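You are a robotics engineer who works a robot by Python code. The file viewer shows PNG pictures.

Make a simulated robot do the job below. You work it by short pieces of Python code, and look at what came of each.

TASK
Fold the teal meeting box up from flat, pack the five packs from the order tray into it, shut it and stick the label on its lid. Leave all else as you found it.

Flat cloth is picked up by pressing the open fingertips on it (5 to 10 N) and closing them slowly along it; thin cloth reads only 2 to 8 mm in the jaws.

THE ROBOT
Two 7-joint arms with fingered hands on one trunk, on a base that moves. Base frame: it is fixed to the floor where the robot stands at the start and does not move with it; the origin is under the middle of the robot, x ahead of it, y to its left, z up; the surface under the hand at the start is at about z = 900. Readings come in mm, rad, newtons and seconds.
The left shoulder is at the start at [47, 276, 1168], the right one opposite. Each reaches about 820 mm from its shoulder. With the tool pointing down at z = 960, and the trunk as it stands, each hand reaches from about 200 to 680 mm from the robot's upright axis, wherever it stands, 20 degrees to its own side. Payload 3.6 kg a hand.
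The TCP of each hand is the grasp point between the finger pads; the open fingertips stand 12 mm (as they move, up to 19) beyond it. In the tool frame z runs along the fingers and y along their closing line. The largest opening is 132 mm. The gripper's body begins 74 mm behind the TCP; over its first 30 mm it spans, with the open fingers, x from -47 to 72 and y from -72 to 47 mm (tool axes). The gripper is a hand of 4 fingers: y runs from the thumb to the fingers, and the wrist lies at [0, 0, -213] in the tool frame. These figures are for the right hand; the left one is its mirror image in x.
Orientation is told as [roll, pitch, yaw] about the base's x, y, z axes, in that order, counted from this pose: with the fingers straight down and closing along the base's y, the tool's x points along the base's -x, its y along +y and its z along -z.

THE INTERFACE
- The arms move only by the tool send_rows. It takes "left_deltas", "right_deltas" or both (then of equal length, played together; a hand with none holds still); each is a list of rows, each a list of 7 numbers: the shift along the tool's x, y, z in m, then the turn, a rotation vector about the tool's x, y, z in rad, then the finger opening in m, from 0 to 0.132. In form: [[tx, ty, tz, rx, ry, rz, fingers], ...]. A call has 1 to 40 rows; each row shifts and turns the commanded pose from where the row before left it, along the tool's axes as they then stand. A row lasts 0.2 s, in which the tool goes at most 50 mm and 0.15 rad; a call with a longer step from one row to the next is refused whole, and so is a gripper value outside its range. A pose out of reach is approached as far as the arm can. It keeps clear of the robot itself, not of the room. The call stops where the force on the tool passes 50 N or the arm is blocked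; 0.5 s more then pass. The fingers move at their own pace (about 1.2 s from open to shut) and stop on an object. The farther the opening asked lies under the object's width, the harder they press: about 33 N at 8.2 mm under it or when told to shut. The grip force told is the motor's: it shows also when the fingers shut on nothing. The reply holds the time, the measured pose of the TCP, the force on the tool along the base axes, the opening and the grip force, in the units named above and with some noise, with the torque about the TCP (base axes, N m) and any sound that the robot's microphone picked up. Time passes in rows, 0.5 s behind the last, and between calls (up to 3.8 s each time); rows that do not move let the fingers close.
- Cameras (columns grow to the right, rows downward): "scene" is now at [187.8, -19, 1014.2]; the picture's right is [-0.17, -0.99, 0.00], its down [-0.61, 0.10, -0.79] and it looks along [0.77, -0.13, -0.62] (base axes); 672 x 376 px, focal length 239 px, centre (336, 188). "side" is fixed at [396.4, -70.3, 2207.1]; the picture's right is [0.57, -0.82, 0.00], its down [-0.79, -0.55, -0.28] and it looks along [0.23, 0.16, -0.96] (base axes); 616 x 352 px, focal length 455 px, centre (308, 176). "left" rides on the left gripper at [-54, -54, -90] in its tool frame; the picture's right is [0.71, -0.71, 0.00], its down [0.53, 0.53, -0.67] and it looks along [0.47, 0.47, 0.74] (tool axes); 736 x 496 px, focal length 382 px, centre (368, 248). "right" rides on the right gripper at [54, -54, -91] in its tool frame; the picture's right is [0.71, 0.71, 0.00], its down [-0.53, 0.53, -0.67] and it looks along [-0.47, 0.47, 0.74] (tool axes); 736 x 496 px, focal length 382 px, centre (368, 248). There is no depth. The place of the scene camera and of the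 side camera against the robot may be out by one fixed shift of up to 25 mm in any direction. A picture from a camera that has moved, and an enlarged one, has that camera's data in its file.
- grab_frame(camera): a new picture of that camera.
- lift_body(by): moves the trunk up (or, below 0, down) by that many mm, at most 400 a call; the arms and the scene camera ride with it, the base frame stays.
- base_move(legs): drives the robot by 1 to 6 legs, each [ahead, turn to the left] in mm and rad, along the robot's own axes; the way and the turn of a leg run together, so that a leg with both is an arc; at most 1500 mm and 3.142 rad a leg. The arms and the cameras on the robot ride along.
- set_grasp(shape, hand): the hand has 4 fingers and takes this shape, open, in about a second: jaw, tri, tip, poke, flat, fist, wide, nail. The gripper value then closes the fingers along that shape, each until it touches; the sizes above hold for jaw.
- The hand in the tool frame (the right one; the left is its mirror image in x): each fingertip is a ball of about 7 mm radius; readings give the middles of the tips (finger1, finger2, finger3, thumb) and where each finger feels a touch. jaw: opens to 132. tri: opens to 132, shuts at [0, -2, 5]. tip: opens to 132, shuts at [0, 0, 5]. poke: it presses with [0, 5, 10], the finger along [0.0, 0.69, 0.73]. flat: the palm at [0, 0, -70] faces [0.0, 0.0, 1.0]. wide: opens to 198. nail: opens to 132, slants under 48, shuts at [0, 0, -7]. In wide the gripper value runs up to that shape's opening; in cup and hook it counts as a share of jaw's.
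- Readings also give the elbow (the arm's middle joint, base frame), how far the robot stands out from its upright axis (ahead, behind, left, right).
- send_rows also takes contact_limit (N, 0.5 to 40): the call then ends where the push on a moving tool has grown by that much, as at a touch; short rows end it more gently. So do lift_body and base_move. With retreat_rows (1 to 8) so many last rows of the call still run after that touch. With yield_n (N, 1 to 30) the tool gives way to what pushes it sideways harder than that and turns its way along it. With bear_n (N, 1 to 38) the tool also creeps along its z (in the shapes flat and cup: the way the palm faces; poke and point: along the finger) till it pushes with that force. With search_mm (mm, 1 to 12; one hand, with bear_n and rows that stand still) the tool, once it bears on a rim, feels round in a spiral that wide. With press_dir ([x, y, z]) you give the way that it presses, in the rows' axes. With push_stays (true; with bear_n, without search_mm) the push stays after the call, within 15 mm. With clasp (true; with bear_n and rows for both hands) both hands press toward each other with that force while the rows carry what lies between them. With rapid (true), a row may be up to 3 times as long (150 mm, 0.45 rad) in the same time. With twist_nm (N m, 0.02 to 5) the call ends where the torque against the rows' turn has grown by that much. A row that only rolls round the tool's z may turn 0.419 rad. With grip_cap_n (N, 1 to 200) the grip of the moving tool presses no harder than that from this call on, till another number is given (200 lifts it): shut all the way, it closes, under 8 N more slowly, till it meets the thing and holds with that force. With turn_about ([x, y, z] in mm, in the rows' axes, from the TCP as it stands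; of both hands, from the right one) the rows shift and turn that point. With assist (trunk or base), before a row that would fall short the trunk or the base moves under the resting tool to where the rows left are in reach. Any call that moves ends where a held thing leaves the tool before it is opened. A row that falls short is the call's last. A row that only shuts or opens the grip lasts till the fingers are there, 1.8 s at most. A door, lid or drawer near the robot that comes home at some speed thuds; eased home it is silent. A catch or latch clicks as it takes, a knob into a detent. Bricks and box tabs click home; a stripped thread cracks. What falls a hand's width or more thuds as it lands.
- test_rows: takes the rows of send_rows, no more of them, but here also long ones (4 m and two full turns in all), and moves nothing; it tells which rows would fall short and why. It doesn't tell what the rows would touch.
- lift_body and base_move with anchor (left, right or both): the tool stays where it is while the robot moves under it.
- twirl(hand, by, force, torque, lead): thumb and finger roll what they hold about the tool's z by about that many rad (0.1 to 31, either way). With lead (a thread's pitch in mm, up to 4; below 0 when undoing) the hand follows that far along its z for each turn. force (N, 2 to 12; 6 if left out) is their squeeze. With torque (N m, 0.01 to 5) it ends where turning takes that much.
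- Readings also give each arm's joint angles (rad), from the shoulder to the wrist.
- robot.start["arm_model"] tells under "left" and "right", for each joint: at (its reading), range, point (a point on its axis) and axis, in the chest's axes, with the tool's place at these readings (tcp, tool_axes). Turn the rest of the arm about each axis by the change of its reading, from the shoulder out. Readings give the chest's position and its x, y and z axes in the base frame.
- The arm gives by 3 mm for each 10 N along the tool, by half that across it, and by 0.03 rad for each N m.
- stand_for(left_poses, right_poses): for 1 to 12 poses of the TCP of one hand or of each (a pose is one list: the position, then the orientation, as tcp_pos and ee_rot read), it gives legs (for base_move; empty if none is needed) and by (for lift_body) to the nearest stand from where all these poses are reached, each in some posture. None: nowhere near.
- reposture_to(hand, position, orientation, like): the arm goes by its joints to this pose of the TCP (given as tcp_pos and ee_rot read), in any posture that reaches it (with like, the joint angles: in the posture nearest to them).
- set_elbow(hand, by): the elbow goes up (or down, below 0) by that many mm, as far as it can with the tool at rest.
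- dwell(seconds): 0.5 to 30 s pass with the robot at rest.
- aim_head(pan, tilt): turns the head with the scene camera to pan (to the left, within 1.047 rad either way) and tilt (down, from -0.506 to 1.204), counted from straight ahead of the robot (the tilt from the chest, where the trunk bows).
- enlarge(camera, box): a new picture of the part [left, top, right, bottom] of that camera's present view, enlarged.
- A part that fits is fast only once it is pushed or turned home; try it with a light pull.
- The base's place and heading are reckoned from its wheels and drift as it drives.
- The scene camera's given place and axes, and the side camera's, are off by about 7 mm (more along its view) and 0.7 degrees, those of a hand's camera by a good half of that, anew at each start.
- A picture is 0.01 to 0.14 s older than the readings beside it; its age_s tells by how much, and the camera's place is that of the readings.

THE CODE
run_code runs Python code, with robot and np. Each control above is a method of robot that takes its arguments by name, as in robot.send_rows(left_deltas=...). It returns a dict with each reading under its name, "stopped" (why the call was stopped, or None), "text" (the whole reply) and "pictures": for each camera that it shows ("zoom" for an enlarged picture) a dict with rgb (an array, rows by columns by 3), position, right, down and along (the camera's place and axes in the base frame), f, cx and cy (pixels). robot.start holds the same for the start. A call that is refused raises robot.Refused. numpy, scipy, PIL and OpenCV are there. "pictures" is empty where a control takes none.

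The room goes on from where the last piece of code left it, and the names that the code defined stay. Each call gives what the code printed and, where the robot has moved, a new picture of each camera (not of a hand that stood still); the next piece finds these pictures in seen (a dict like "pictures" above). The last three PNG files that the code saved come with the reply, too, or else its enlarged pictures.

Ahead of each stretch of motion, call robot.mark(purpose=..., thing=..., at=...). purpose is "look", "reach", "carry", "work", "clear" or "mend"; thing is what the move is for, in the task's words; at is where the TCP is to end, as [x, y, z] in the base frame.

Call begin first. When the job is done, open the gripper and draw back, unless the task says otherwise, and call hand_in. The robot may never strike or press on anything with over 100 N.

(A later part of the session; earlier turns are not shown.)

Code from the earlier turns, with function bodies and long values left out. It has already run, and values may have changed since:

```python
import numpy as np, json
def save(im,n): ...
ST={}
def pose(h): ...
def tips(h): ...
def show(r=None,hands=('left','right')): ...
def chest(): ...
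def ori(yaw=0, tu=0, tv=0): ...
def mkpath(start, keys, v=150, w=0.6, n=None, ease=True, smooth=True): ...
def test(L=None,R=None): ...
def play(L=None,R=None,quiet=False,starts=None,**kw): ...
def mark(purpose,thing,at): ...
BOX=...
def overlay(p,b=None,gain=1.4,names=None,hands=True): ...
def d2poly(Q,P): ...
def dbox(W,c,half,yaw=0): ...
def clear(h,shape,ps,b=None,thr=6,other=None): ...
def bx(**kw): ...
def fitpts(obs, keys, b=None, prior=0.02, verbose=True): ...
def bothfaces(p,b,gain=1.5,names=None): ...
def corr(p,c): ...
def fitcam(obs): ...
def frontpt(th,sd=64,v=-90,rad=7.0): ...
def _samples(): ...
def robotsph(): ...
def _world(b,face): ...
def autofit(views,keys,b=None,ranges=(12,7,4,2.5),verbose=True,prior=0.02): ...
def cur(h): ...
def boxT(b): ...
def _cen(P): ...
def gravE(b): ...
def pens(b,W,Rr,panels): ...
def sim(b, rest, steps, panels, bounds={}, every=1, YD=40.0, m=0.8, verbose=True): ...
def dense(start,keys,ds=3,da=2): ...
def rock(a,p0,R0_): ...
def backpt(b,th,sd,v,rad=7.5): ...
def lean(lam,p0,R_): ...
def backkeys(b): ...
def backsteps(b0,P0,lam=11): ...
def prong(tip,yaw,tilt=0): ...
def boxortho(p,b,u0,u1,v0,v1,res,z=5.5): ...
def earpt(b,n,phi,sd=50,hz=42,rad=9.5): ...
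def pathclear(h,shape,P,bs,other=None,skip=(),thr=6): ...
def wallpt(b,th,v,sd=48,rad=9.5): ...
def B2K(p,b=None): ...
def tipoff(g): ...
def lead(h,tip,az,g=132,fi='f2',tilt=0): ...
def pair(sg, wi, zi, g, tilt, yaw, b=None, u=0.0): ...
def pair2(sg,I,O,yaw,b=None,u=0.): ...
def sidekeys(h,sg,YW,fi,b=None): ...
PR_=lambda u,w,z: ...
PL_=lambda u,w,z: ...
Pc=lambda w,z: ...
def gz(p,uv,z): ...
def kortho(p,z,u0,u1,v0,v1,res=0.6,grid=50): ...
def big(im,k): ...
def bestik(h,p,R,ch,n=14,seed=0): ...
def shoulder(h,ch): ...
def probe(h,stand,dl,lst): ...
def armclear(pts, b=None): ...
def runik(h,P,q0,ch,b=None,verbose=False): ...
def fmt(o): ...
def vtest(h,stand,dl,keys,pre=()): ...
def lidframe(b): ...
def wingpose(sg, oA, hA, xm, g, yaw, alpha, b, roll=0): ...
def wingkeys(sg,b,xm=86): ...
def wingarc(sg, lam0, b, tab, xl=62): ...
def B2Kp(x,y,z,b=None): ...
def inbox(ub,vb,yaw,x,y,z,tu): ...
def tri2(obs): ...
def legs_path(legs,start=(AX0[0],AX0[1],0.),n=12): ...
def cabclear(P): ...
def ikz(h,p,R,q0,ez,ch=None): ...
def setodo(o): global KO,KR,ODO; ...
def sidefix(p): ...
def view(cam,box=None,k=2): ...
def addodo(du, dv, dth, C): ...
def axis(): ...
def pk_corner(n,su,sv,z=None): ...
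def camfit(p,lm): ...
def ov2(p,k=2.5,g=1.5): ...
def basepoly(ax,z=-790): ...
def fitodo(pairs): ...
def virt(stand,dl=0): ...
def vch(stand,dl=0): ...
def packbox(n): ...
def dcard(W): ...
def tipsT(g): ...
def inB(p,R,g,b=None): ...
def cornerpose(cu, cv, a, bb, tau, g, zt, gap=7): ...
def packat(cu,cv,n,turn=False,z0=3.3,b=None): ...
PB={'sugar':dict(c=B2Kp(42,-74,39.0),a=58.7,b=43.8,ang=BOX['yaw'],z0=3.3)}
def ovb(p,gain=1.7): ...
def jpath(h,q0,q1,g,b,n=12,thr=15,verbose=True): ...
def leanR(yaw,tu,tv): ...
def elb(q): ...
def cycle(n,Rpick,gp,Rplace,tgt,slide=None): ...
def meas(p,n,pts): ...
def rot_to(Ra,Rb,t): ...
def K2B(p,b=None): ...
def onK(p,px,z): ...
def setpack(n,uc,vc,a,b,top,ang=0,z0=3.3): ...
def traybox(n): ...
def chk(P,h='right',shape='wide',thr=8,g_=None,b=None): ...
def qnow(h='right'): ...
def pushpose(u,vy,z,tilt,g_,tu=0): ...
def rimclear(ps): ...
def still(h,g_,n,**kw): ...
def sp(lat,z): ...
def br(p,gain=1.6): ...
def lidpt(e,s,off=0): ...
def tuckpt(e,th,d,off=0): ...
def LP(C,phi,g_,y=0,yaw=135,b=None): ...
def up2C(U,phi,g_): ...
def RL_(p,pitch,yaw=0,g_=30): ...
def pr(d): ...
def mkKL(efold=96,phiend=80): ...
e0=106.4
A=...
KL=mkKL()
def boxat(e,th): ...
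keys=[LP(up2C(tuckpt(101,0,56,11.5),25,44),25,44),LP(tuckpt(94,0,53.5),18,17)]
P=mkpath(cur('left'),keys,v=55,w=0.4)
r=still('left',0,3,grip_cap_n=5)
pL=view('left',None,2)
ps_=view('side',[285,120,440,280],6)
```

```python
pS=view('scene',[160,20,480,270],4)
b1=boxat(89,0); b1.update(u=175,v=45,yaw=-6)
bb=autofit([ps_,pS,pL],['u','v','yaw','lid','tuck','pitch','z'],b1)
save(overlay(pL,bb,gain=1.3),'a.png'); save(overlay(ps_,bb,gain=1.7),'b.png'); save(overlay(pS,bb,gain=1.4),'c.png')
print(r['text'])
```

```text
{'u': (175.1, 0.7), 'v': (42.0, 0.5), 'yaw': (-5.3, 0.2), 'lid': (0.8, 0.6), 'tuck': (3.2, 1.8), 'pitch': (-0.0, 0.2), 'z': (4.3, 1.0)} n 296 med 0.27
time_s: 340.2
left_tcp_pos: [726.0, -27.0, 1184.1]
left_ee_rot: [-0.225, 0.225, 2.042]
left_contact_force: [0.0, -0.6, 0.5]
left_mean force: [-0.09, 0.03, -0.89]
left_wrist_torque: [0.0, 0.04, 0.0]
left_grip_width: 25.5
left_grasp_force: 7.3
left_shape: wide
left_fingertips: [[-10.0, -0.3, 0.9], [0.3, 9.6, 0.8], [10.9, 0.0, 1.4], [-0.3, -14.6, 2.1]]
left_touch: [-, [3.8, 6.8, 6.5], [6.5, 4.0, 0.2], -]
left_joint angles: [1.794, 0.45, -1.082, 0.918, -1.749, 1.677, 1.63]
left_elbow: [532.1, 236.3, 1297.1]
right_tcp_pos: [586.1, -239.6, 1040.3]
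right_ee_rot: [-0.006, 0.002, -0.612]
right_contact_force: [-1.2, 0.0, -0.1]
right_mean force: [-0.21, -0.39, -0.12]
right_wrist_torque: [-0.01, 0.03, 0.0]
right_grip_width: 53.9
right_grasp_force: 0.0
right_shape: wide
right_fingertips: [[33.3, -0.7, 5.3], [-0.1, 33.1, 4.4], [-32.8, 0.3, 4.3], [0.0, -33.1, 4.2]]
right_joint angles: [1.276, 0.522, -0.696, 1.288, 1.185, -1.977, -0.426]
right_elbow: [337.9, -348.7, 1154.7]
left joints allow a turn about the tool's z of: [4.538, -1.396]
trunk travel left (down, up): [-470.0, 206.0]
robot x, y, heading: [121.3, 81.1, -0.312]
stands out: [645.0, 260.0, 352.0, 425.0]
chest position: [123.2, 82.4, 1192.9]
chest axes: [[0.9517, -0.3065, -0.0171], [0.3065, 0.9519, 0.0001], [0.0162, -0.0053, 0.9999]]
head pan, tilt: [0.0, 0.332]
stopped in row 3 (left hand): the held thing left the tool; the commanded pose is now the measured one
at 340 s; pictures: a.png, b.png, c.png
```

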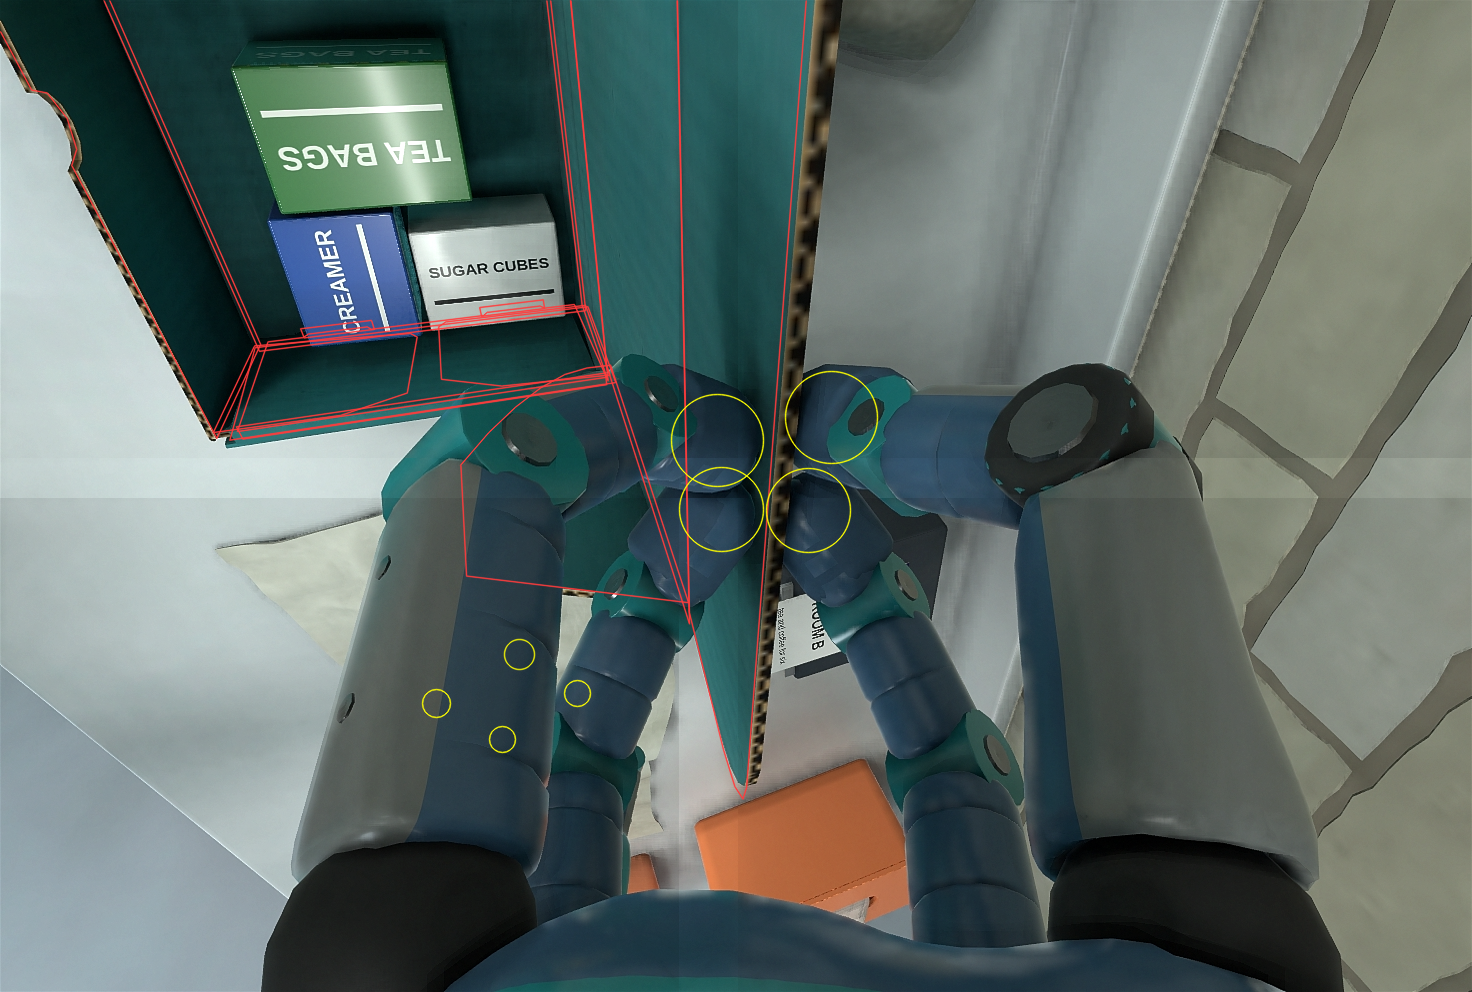

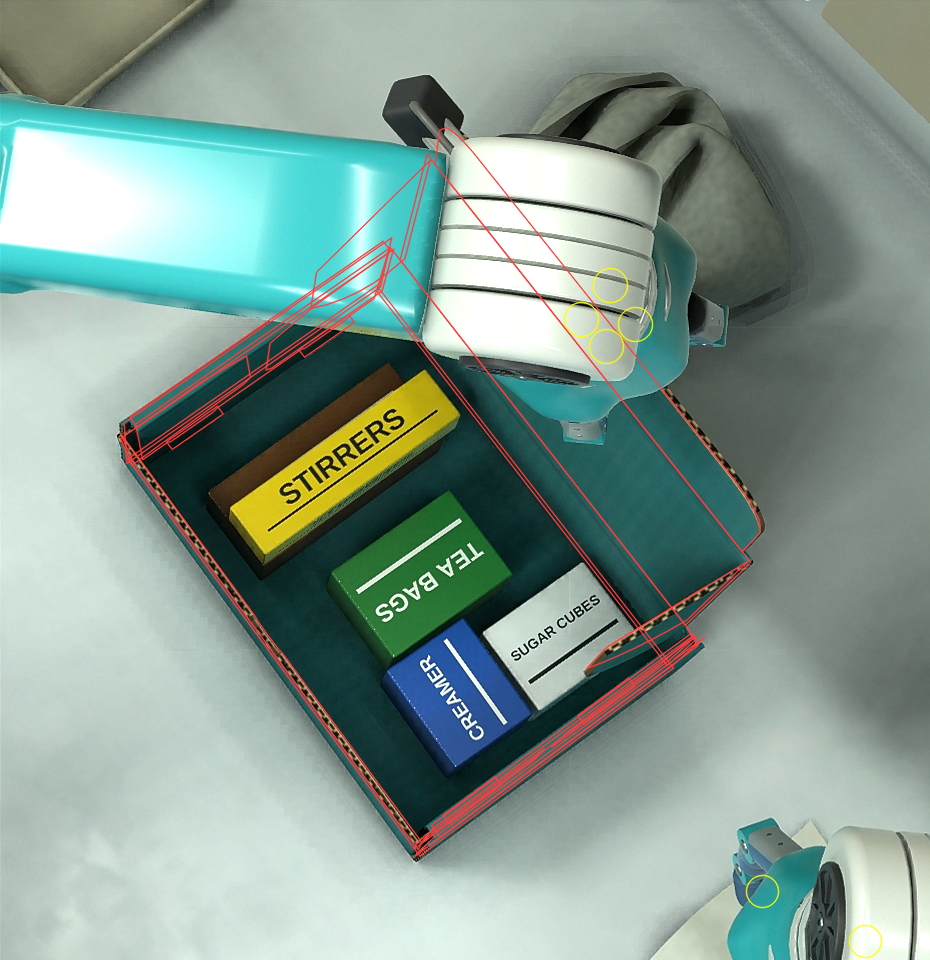

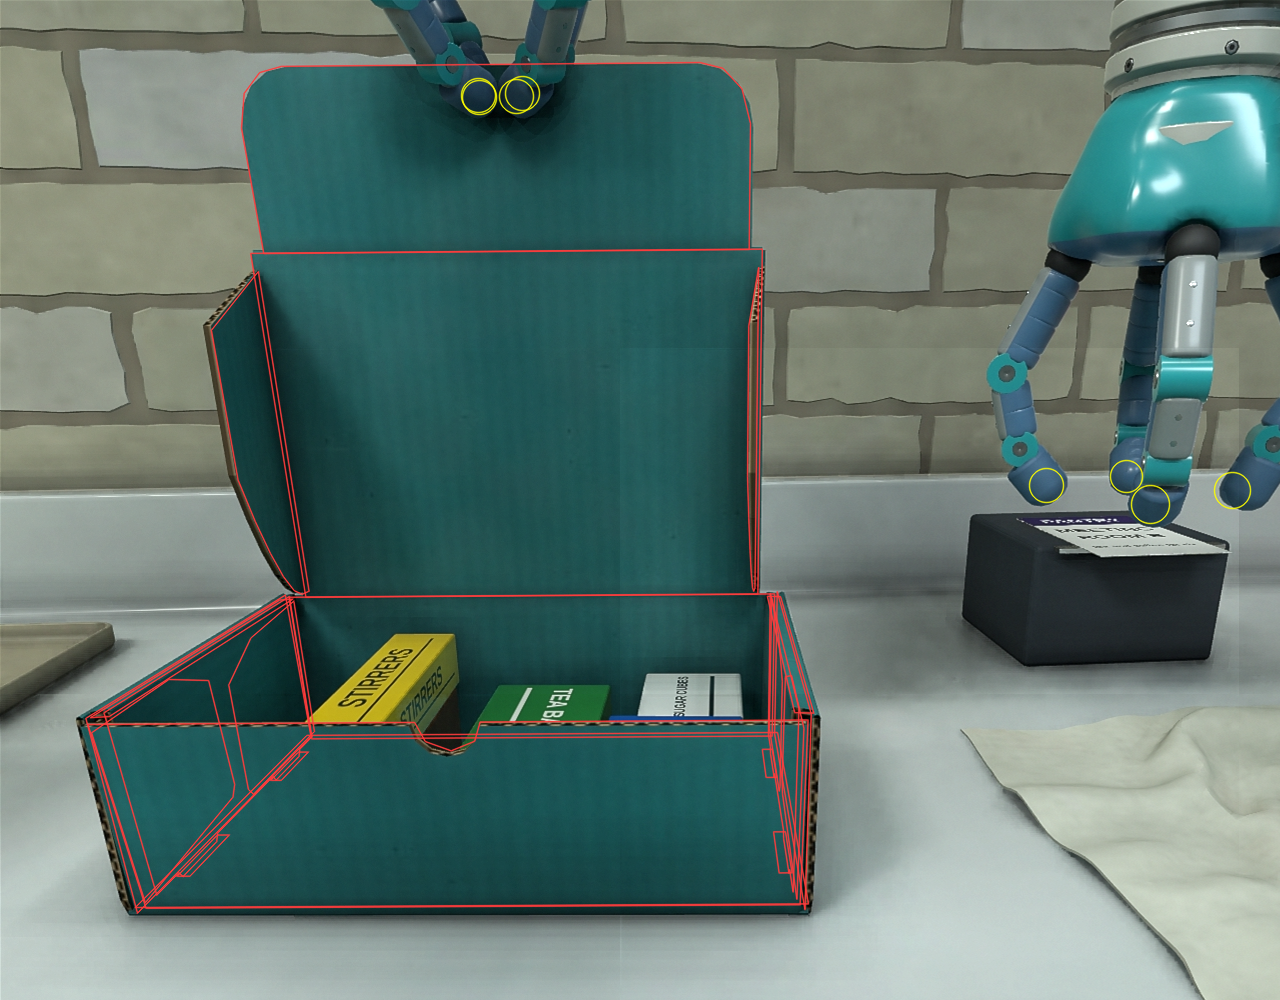

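```python
def moveBox(new):
    global BOX
    old=dict(BOX); BOX.update(new)
    for n,k_ in list(PB.items()):
        cb=K2B(k_['c'],old); setpack(n,cb[0],cb[1],k_['a'],k_['b'],k_['c'][2],k_['ang']-old['yaw'],k_.get('z0',3.3))
moveBox(dict(u=175.1,v=42.0,yaw=-5.3,lid=0.8,tuck=3.2))
C=K2B(tips('left').mean(0)); print(C, tuckpt(89.2,3.2,57))
def LP(C,phi,g_,y=0,yaw=135,b=None,zt=5):
    R_=ori(yaw,phi,0); return inB(np.array([C[0],y,C[1]])-R_@np.array([0,0,zt]),R_,g_,b)
d0=np.linalg.norm(C[[0,2]]-lidpt(89.2,150)); y0=C[1]; print(d0,y0)
keys=[LP(tuckpt(89.2-3*t,3+42*t,d0-1.5*min(1,3*t)),18+22*t,0,y=y0,zt=1.3) for t in (.15,.35,.6,.8,1)]
P=mkpath(cur('left'),keys,v=35,w=0.35); print(len(P))
r=play(P,None,grip_cap_n=5)
r=still('left',0,3); print(r.get('left_mean force'),r['left_wrist_torque'],r['stopped'])
pL=view('left',None,2); ps_=view('side',[285,120,440,280],6); pS=view('scene',[160,20,480,270],4)
bb=autofit([ps_,pS,pL],['u','v','yaw','lid','tuck'],boxat(86.2,45))
save(overlay(pL,bb,gain=1.3),'a.png'); save(overlay(ps_,bb,gain=1.7),'b.png')
```

```text
[ 70.3   -1.74 283.2 ] [ 69.93 282.35]
57.83044943103215 -1.7392756400840237
9
t 341.3 stopped: stopped in row 3 (left hand): the held thing left the tool; the commanded pose is now the measured one
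  > left_touch: [-, -, [8.2, 3.9, 0.8], -]
  > left joints allow a turn about the tool's z of: [4.538, -1.396]
  > stopped in row 3 (left hand): the held thing left the tool; the commanded pose is now the measured one
L p [239.3  33.6 283. ] z [ 0.34 -0.03 -0.94] y [-0.72 -0.65 -0.24] F [ 0.1 -0.6  0.6] g 18.8 4.1 wide q [ 1.78  0.49 -1.08  1.02 -1.76  1.66  1.67] elb [ -4. 258. 394.]
   tips [[233.3, 41.6, 277.1], [232.6, 26.9, 277.7], [247.3, 24.4, 283.2], [249.1, 42.5, 282.8]]
[0.2, -0.37, 0.23] [-0.02, 0.02, -0.02] None
{'u': (175.7, 0.6), 'v': (42.5, 0.6), 'yaw': (-5.0, 0.3), 'lid': (1.8, 0.7), 'tuck': (46.6, 2.4)} n 198 med 0.64
at 342 s; pictures: scene, left, side, a.png, b.png
```

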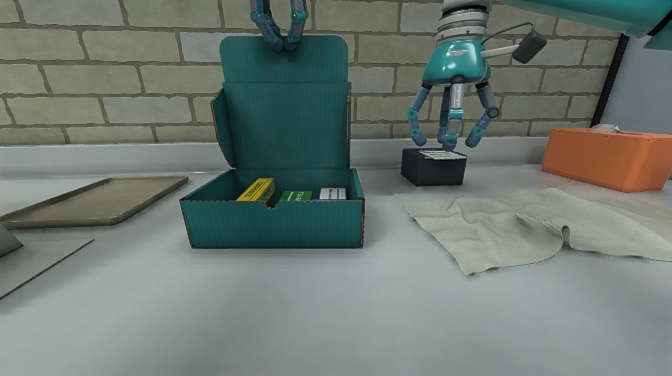

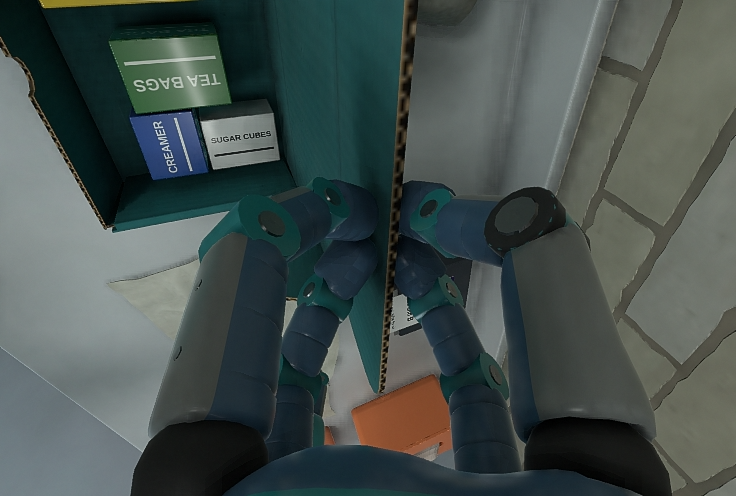

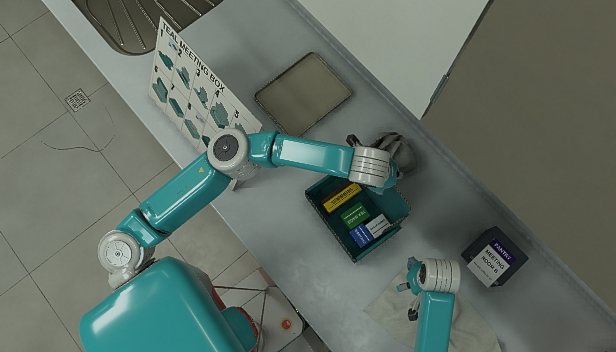

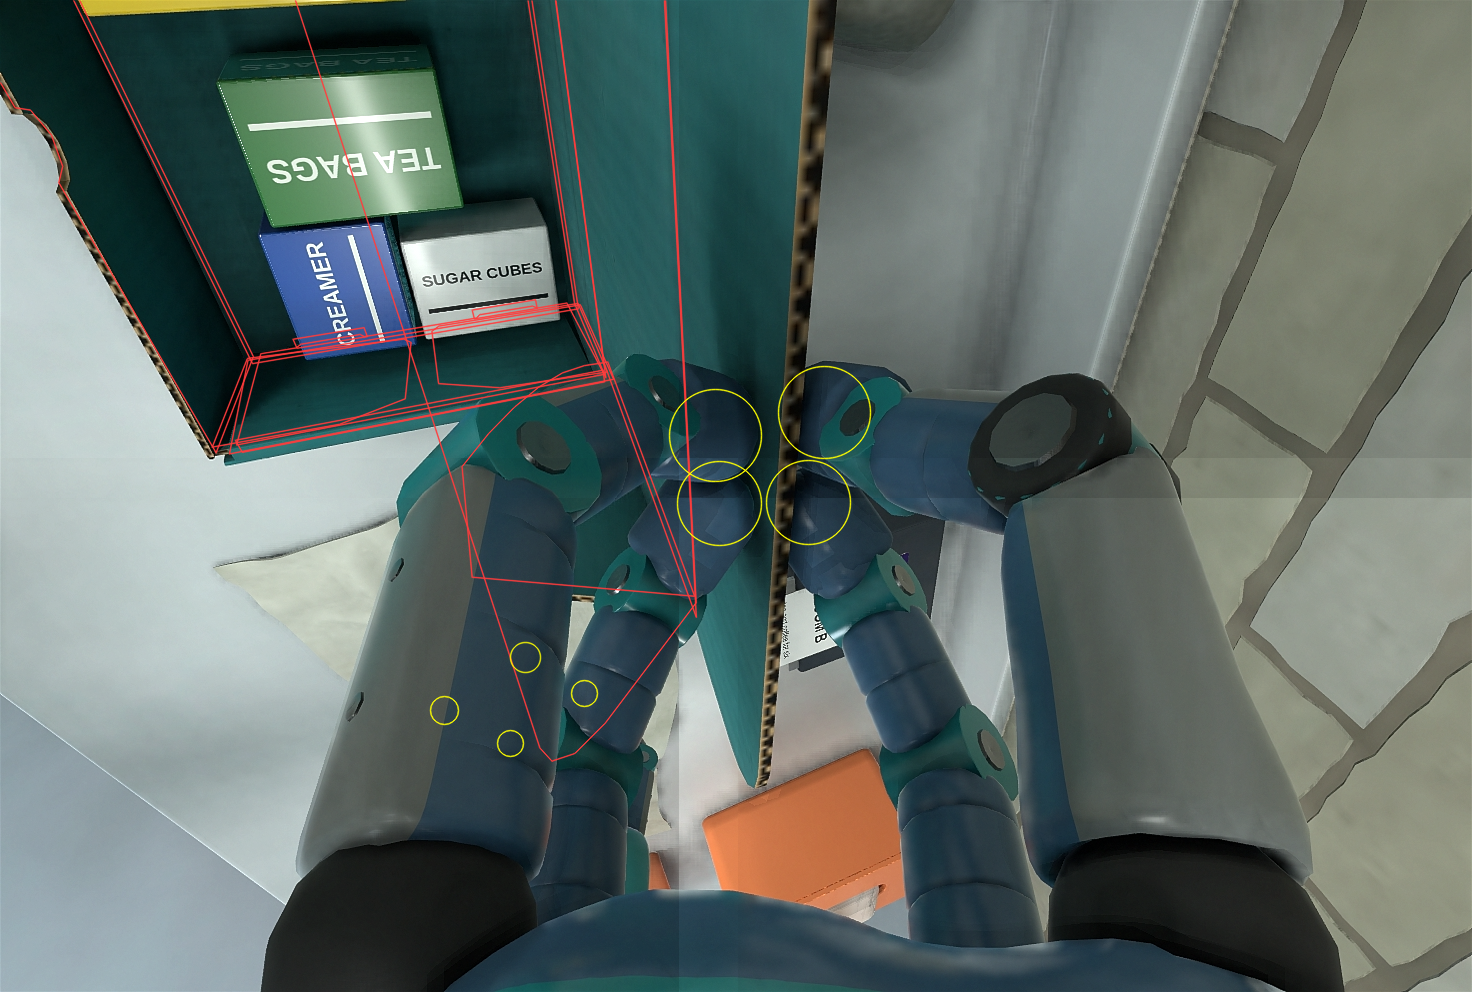

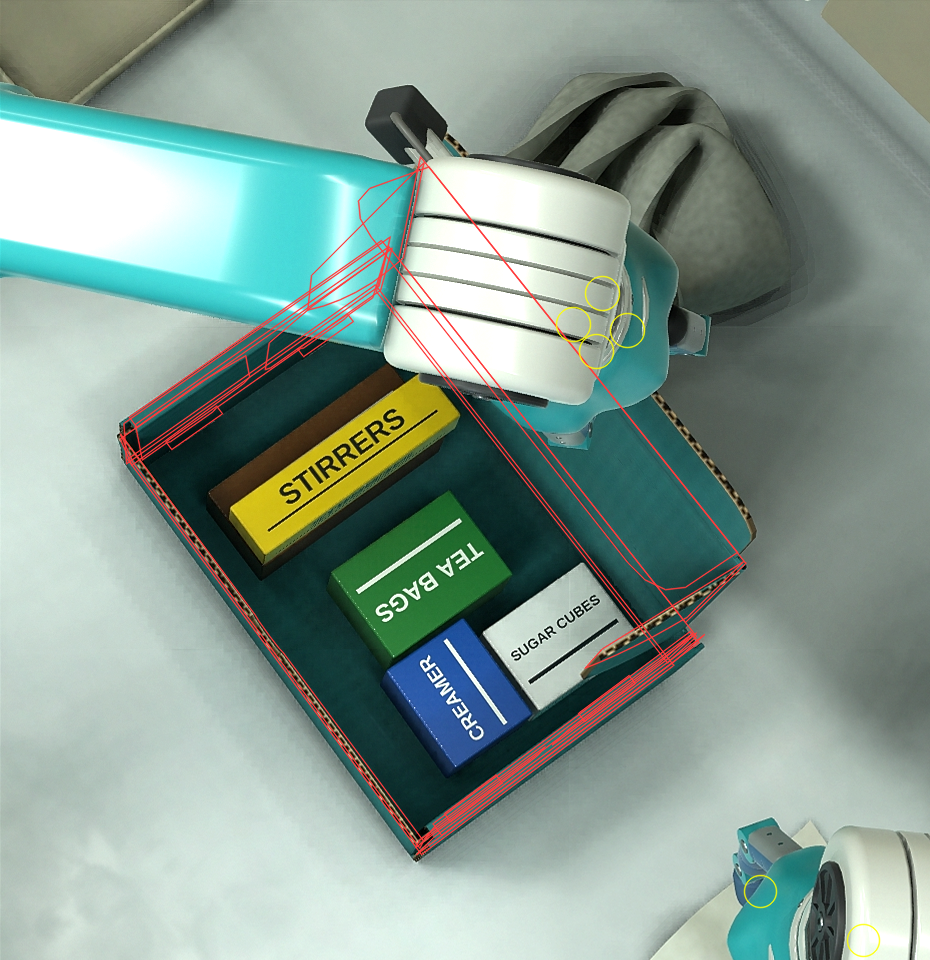

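```python
def resume_play(h,P,maxn=4,**kw):
    for it in range(maxn):
        r=play(P if h=='left' else None,P if h=='right' else None,quiet=True,**kw)
        if not r['stopped']: break
        print('  stop:',r['stopped'][:70])
        if 'left the tool' not in r['stopped']: break
        p=pose(h)[0]; i=int(np.argmin([np.linalg.norm(x_[0]-p) for x_ in P])); P=P[i+1:]
        if not P: break
    return r
print(ST['left_fingertips'],ST['left_grip_width'])
keys=[LP(tuckpt(88.5-2.5*t,7+38*t,d0-1.5-1.0*min(1,3*t)),20+24*t,0,y=y0,zt=2.5) for t in (.2,.4,.6,.8,1)]
P=mkpath(cur('left'),keys,v=35,w=0.35); print(len(P))
r=resume_play('left',P,maxn=1,grip_cap_n=8); show(r,hands=('left',))
pL=view('left',None,2); ps_=view('side',[285,120,440,280],6)
save(overlay(pL,boxat(86,45),gain=1.3),'a.png'); save(overlay(ps_,boxat(86,45),gain=1.7),'b.png')
```

```text
[[-9.7, 0.0, 2.2], [0.4, 9.6, 2.1], [11.6, 0.2, 3.6], [0.1, -13.5, 4.3]] 17.0
8
t 344.2 stopped: None
  > left_touch: [[-5.9, -2.4, 6.5], [3.3, 6.2, 8.2], [8.5, 2.7, 2.0], [-3.0, -7.4, 1.3]]
  > left joints allow a turn about the tool's z of: [5.236, -1.396]
L p [193.9  37.9 269.5] z [ 0.7  -0.07 -0.71] y [-0.57 -0.66 -0.49] F [-3.1  1.5 13.1] g 17.0 7.8 wide q [ 1.66  0.71 -1.14  1.75 -2.12  1.54  2.14] elb [ -6. 338. 375.]
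   tips [[191.5, 43.5, 263.2], [190.3, 33.5, 265.1], [200.6, 29.5, 272.6], [202.2, 44.7, 272.6]]
at 344 s; pictures: scene, left, side, a.png, b.png
```

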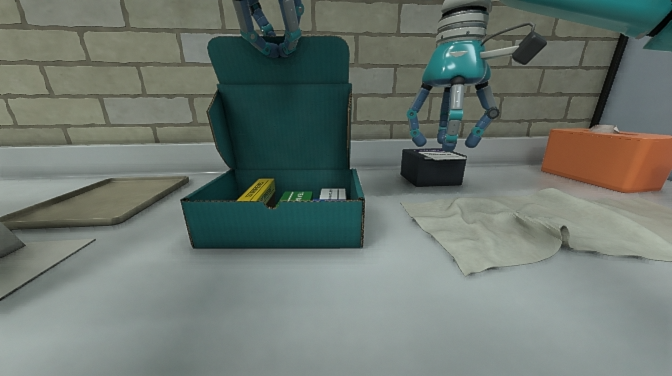

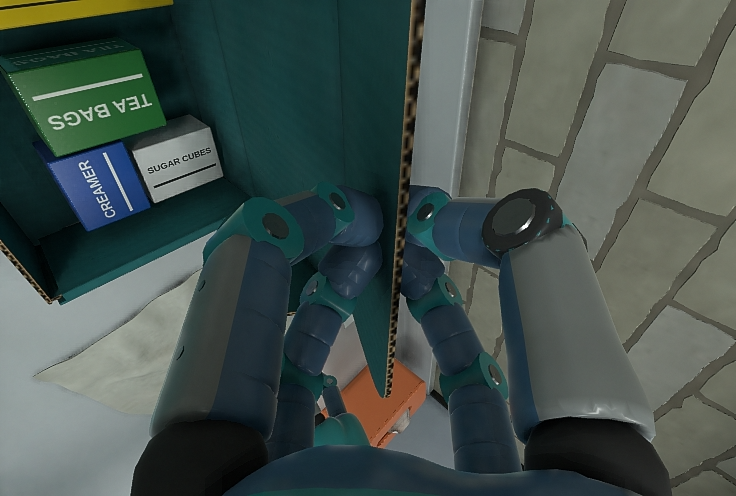

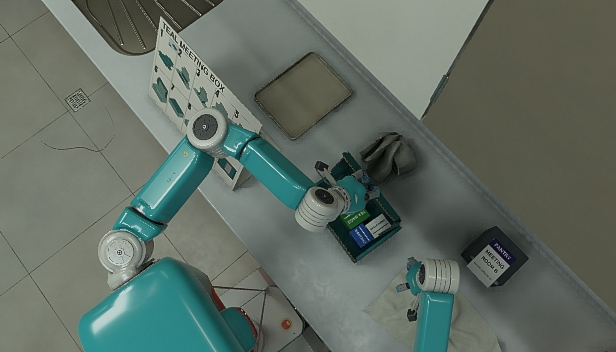

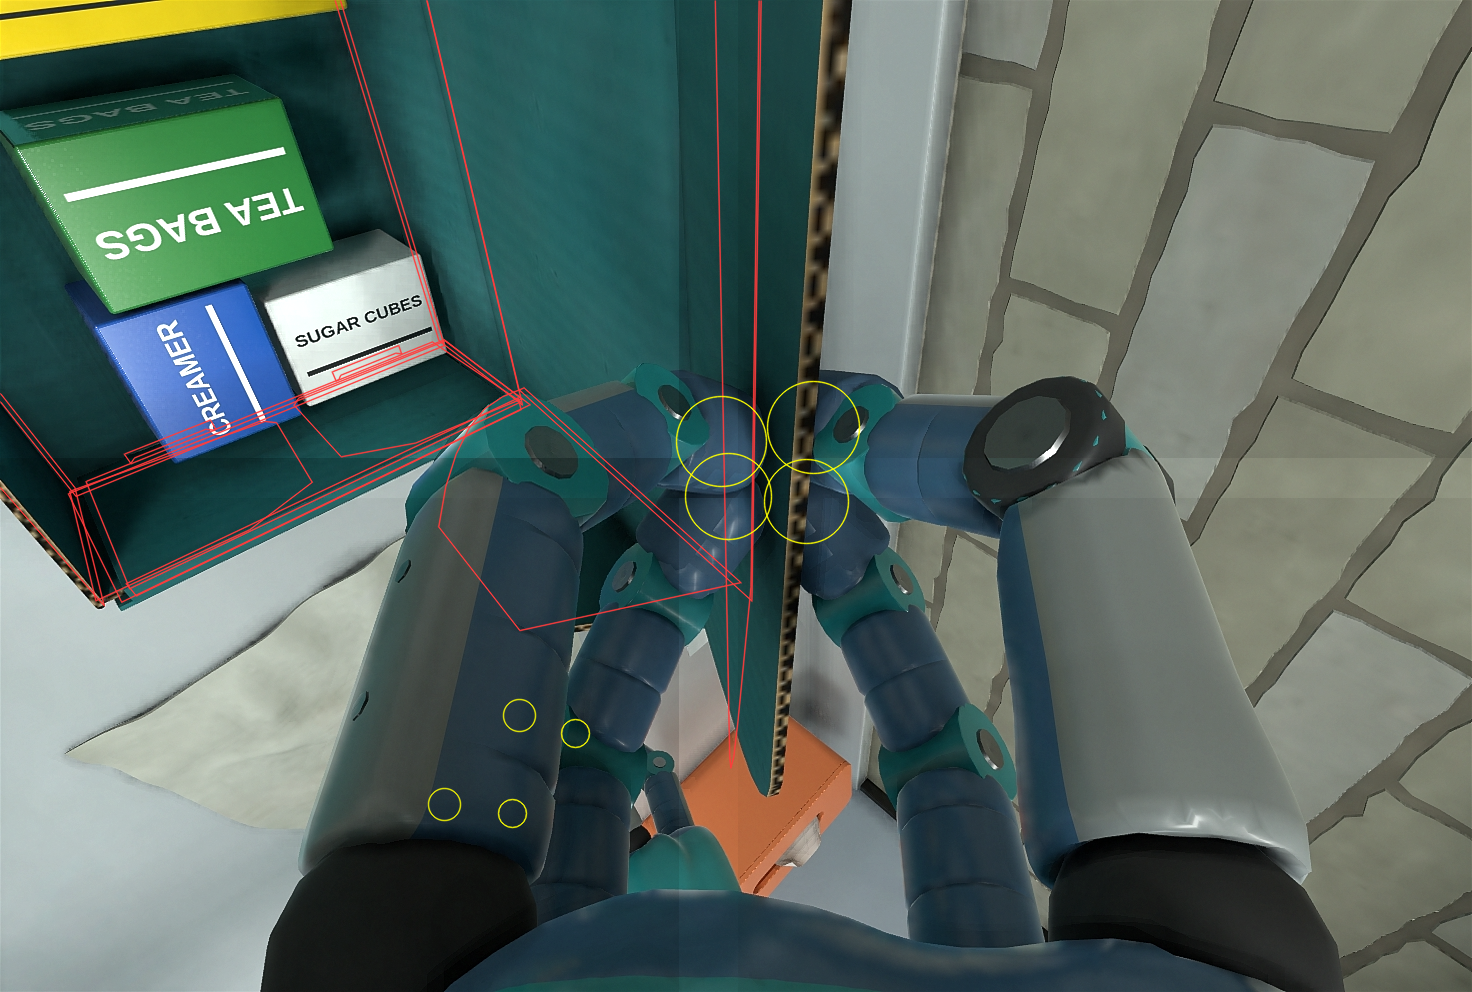

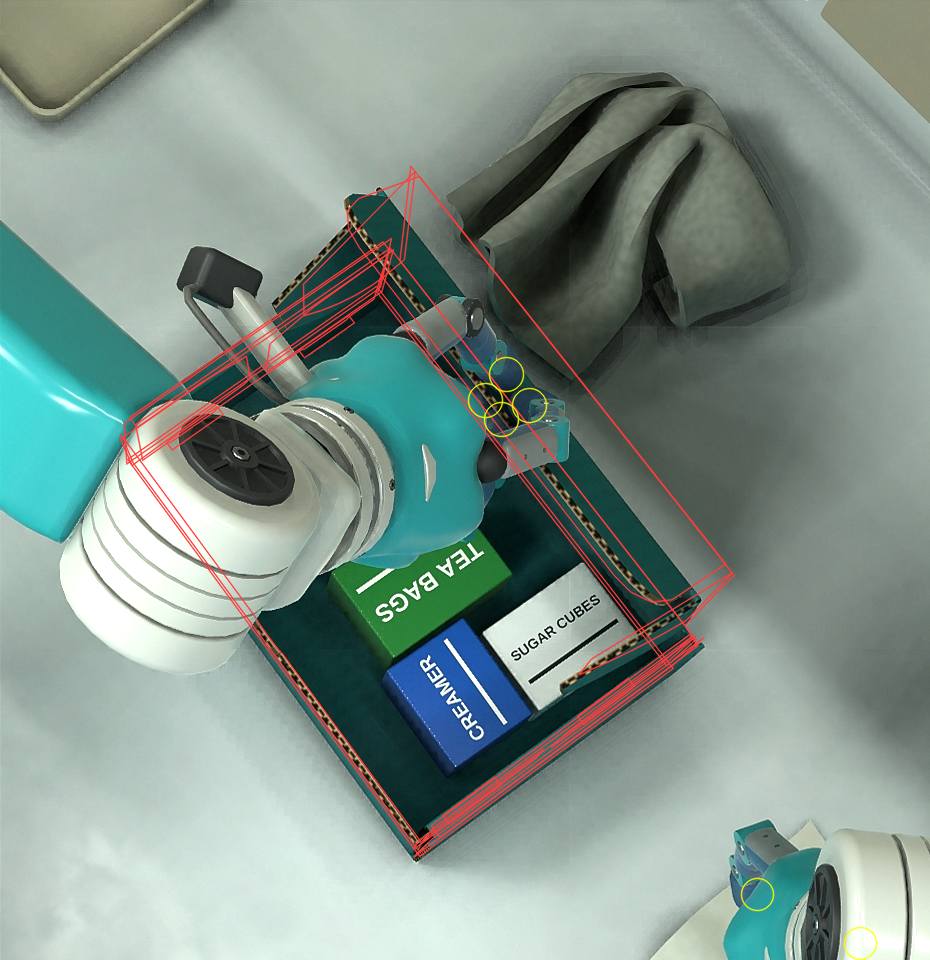

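```python
print(r['text'][:700])
pS=view('scene',[160,20,480,270],4)
bb=autofit([ps_,pS,pL],['u','v','yaw','lid','tuck','back'],boxat(78,18))
save(overlay(pL,bb,gain=1.3),'a.png'); save(overlay(ps_,bb,gain=1.7),'b.png'); save(overlay(pS,bb,gain=1.4),'c.png')
```

```text
time_s: 344.2
left_tcp_pos: [678.9, -10.9, 1169.5]
left_ee_rot: [-0.602, 0.526, 1.865]
left_contact_force: [-2.7, 2.2, 13.1]
left_wrist_torque: [-0.01, 0.03, -0.02]
left_grip_width: 17.0
left_grasp_force: 7.8
left_shape: wide
left_fingertips: [[-8.4, 0.7, 2.4], [-0.5, 7.1, 1.0], [10.7, 0.2, 3.1], [0.1, -10.7, 3.1]]
left_touch: [[-5.9, -2.4, 6.5], [3.3, 6.2, 8.2], [8.5, 2.7, 2.0], [-3.0, -7.4, 1.3]]
left_joint angles: [1.66, 0.712, -1.141, 1.751, -2.117, 1.543, 2.136]
left_elbow: [553.1, 327.4, 1275.3]
right_tcp_pos: [584.0, -238.5, 1040.8]
right_ee_rot: [-0.006, 0.0, -0.612]
right_contact_force: [0.7, -0.4, 0.5]
right_wrist_torque: [0.01, -0.05, -0.01]
right_grip_width: 53.9
right_grasp_forc
{'u': (176.6, 0.6), 'v': (41.7, 0.4), 'yaw': (-5.5, 0.2), 'lid': (6.2, 3.5), 'tuck': (18.9, 1.9), 'back': (94.0, 2.3)} n 287 med 0.31
at 344 s; pictures: a.png, b.png, c.png
```

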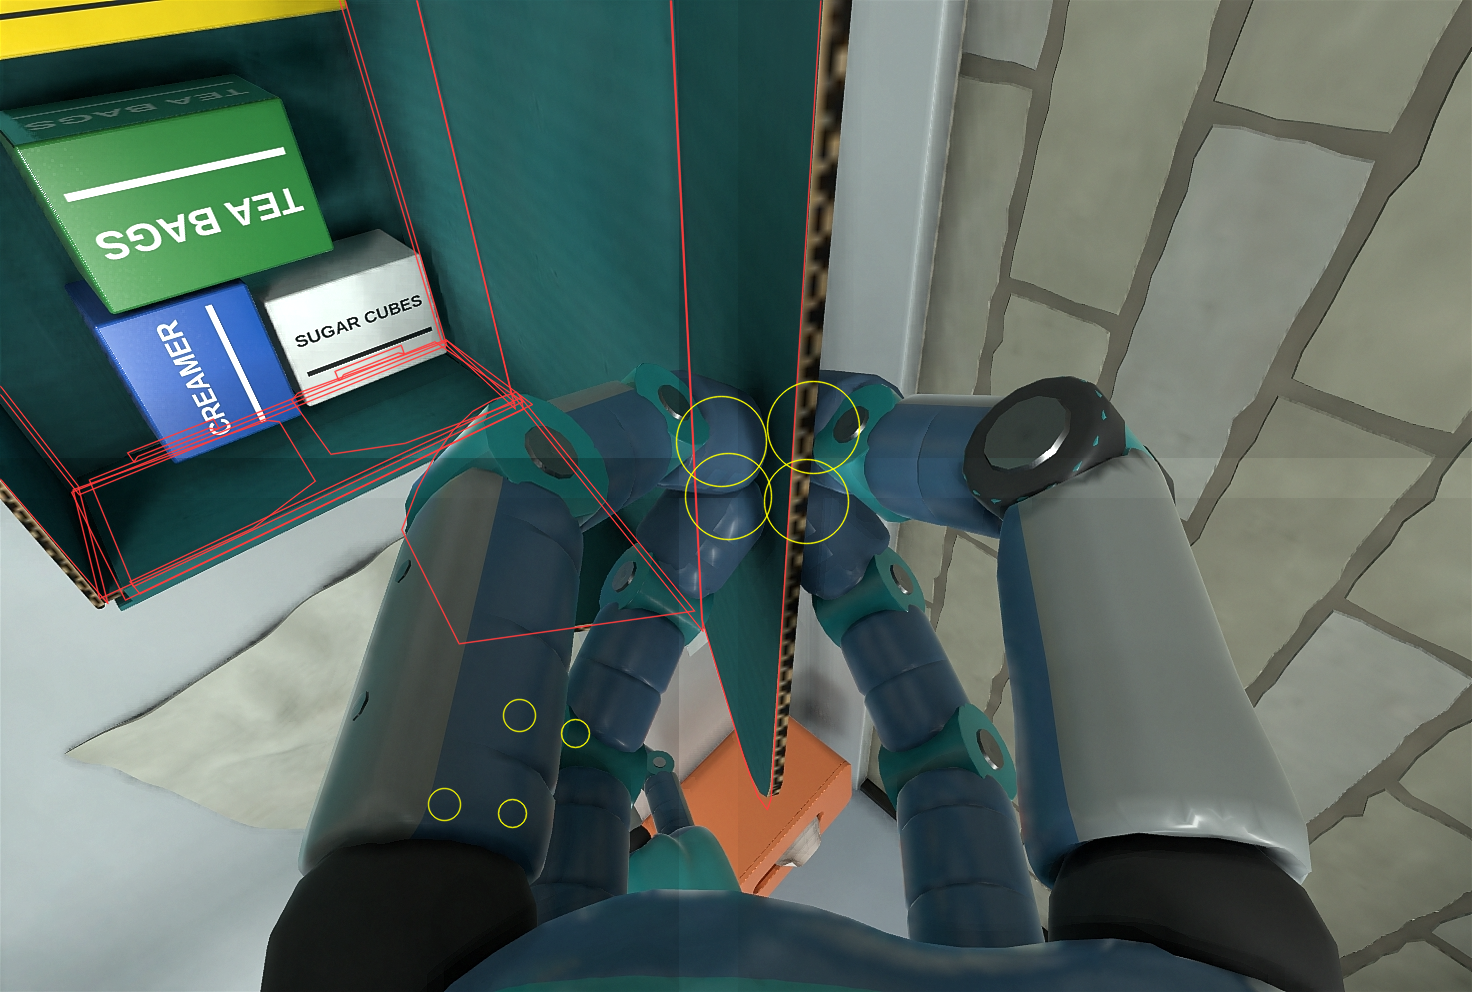

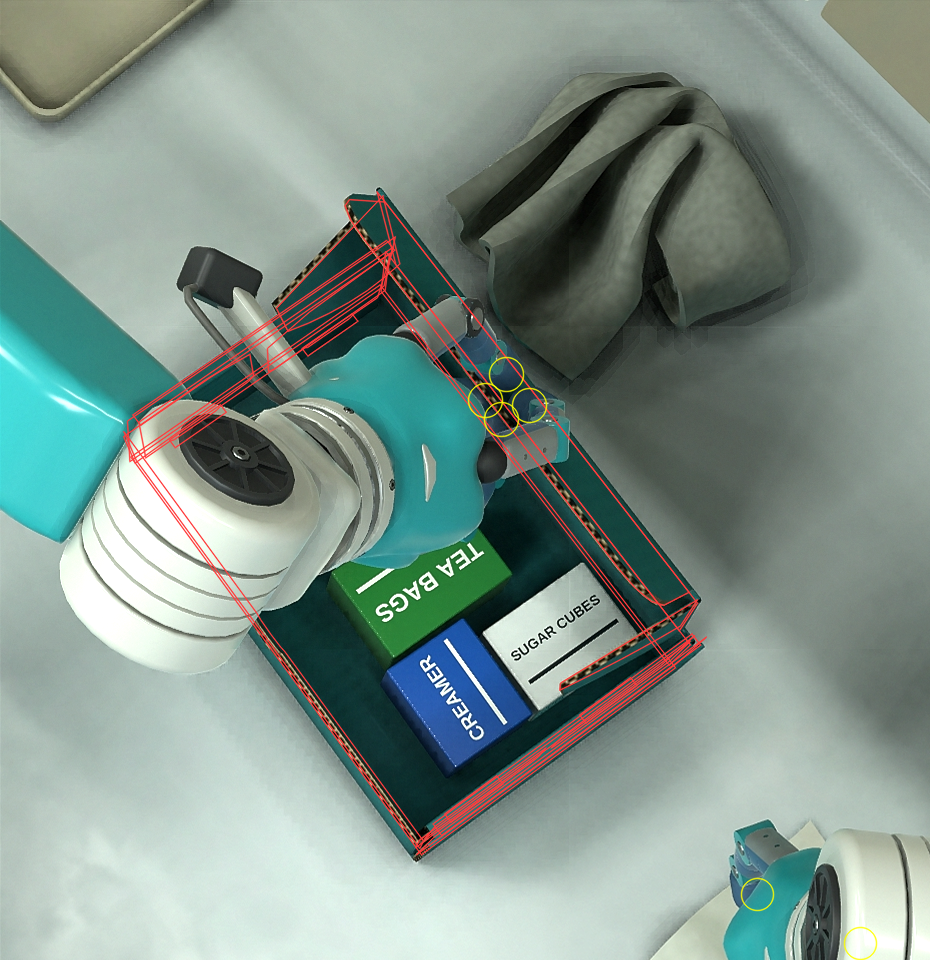

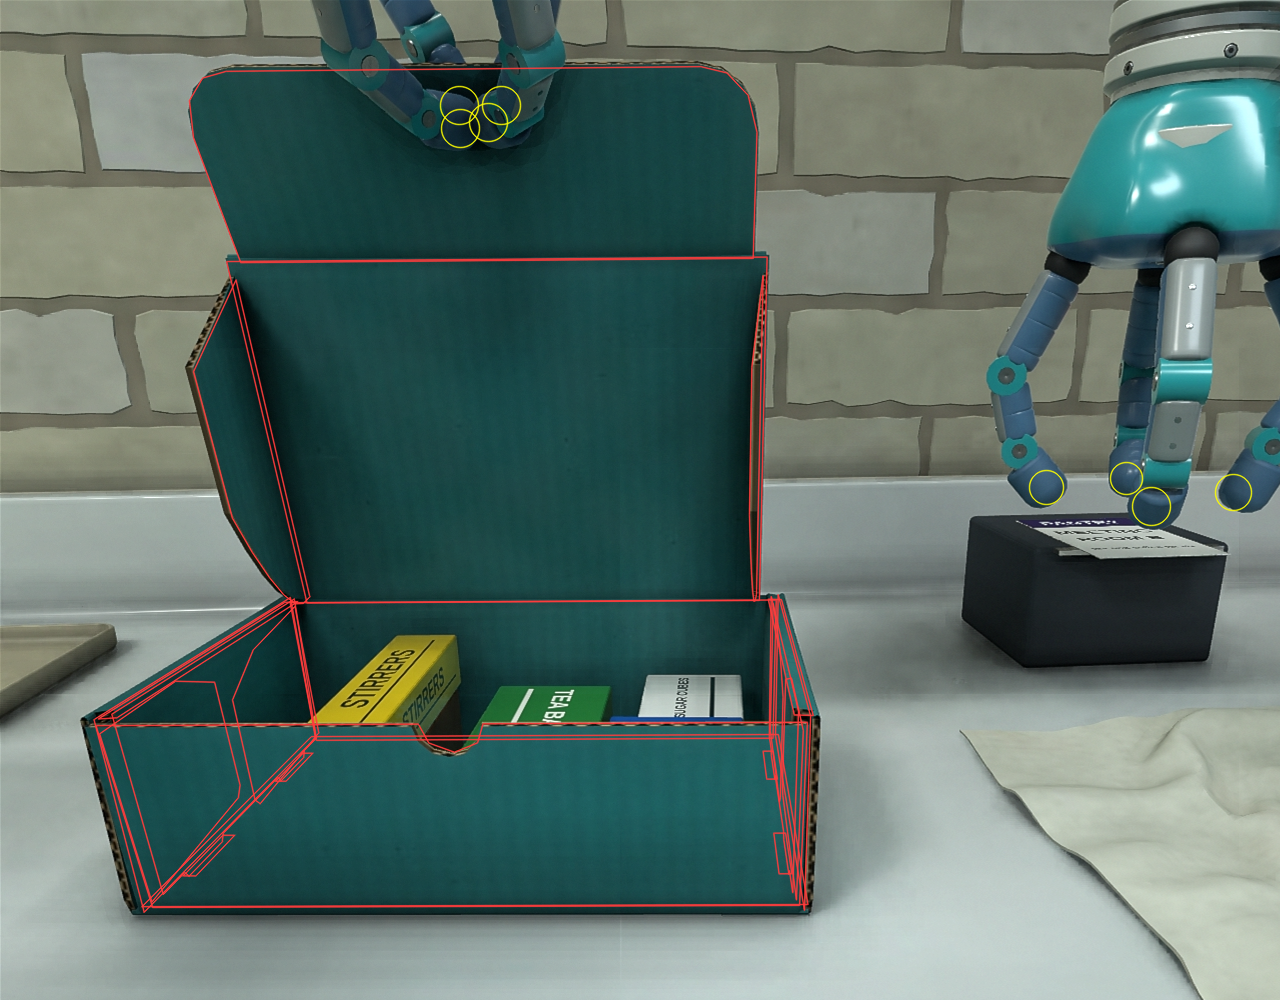

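```python
moveBox(dict(u=175.6,v=41.8,yaw=-5.4))
C=K2B(tips('left').mean(0)); y0=C[1]; print(C,tuckpt(79,19.3,53))
keys=[LP(tuckpt(79+3*min(1,2*t),19.3+61*t,52.5),45+25*t,0,y=y0,zt=2.4) for t in (.12,.25,.4,.55,.7,.85,1)]
P=mkpath(cur('left'),keys,v=40,w=0.35); print(len(P)); print(pr(runik('left',P,qnow('left'),chest(),BOX)[1]))
mark('work','tuck flap of the lid',P[-1][0])
r=resume_play('left',P,maxn=1,grip_cap_n=12); show(r,hands=('left',)); print(r['left_wrist_torque'])
pL=view('left',None,2); ps_=view('side',[285,120,440,280],6); pS=view('scene',[160,20,480,270],4)
save(overlay(pL,boxat(82,80),gain=1.3),'a.png'); save(overlay(ps_,boxat(82,80),gain=1.7),'b.png')
```

```text
[ 20.85  -2.03 268.36] [ 20.64 268.5 ]
8
{'err': 0.0, 'ea': 0.0, 'marg': 0.1, 'j': 5.0, 'at': [176.0, 40.0, 226.0], 'card': 56.0, 'lid': 188.0, 'ez': 332.0}
t 346.3 stopped: None
  > left_touch: [[-6.0, -2.3, 2.1], [2.1, 5.8, 1.9], [8.0, 4.7, 10.2], [-2.6, -5.5, 5.3]]
  > left joints allow a turn about the tool's z of: [6.283, -0.698]
L p [174.   40.2 228.4] z [ 0.94 -0.09 -0.34] y [-0.31 -0.68 -0.66] F [-2.3  0.6  8.4] g 14.7 11.7 wide q [ 1.53  0.72 -1.37  2.08 -2.78  1.61  2.5 ] elb [ -5. 349. 335.]
   tips [[174.9, 45.3, 221.9], [173.8, 33.9, 221.2], [179.0, 33.0, 234.7], [178.1, 45.8, 233.4]]
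[-0.28, -0.21, -0.01]
at 346 s; pictures: scene, left, side, a.png, b.png
```

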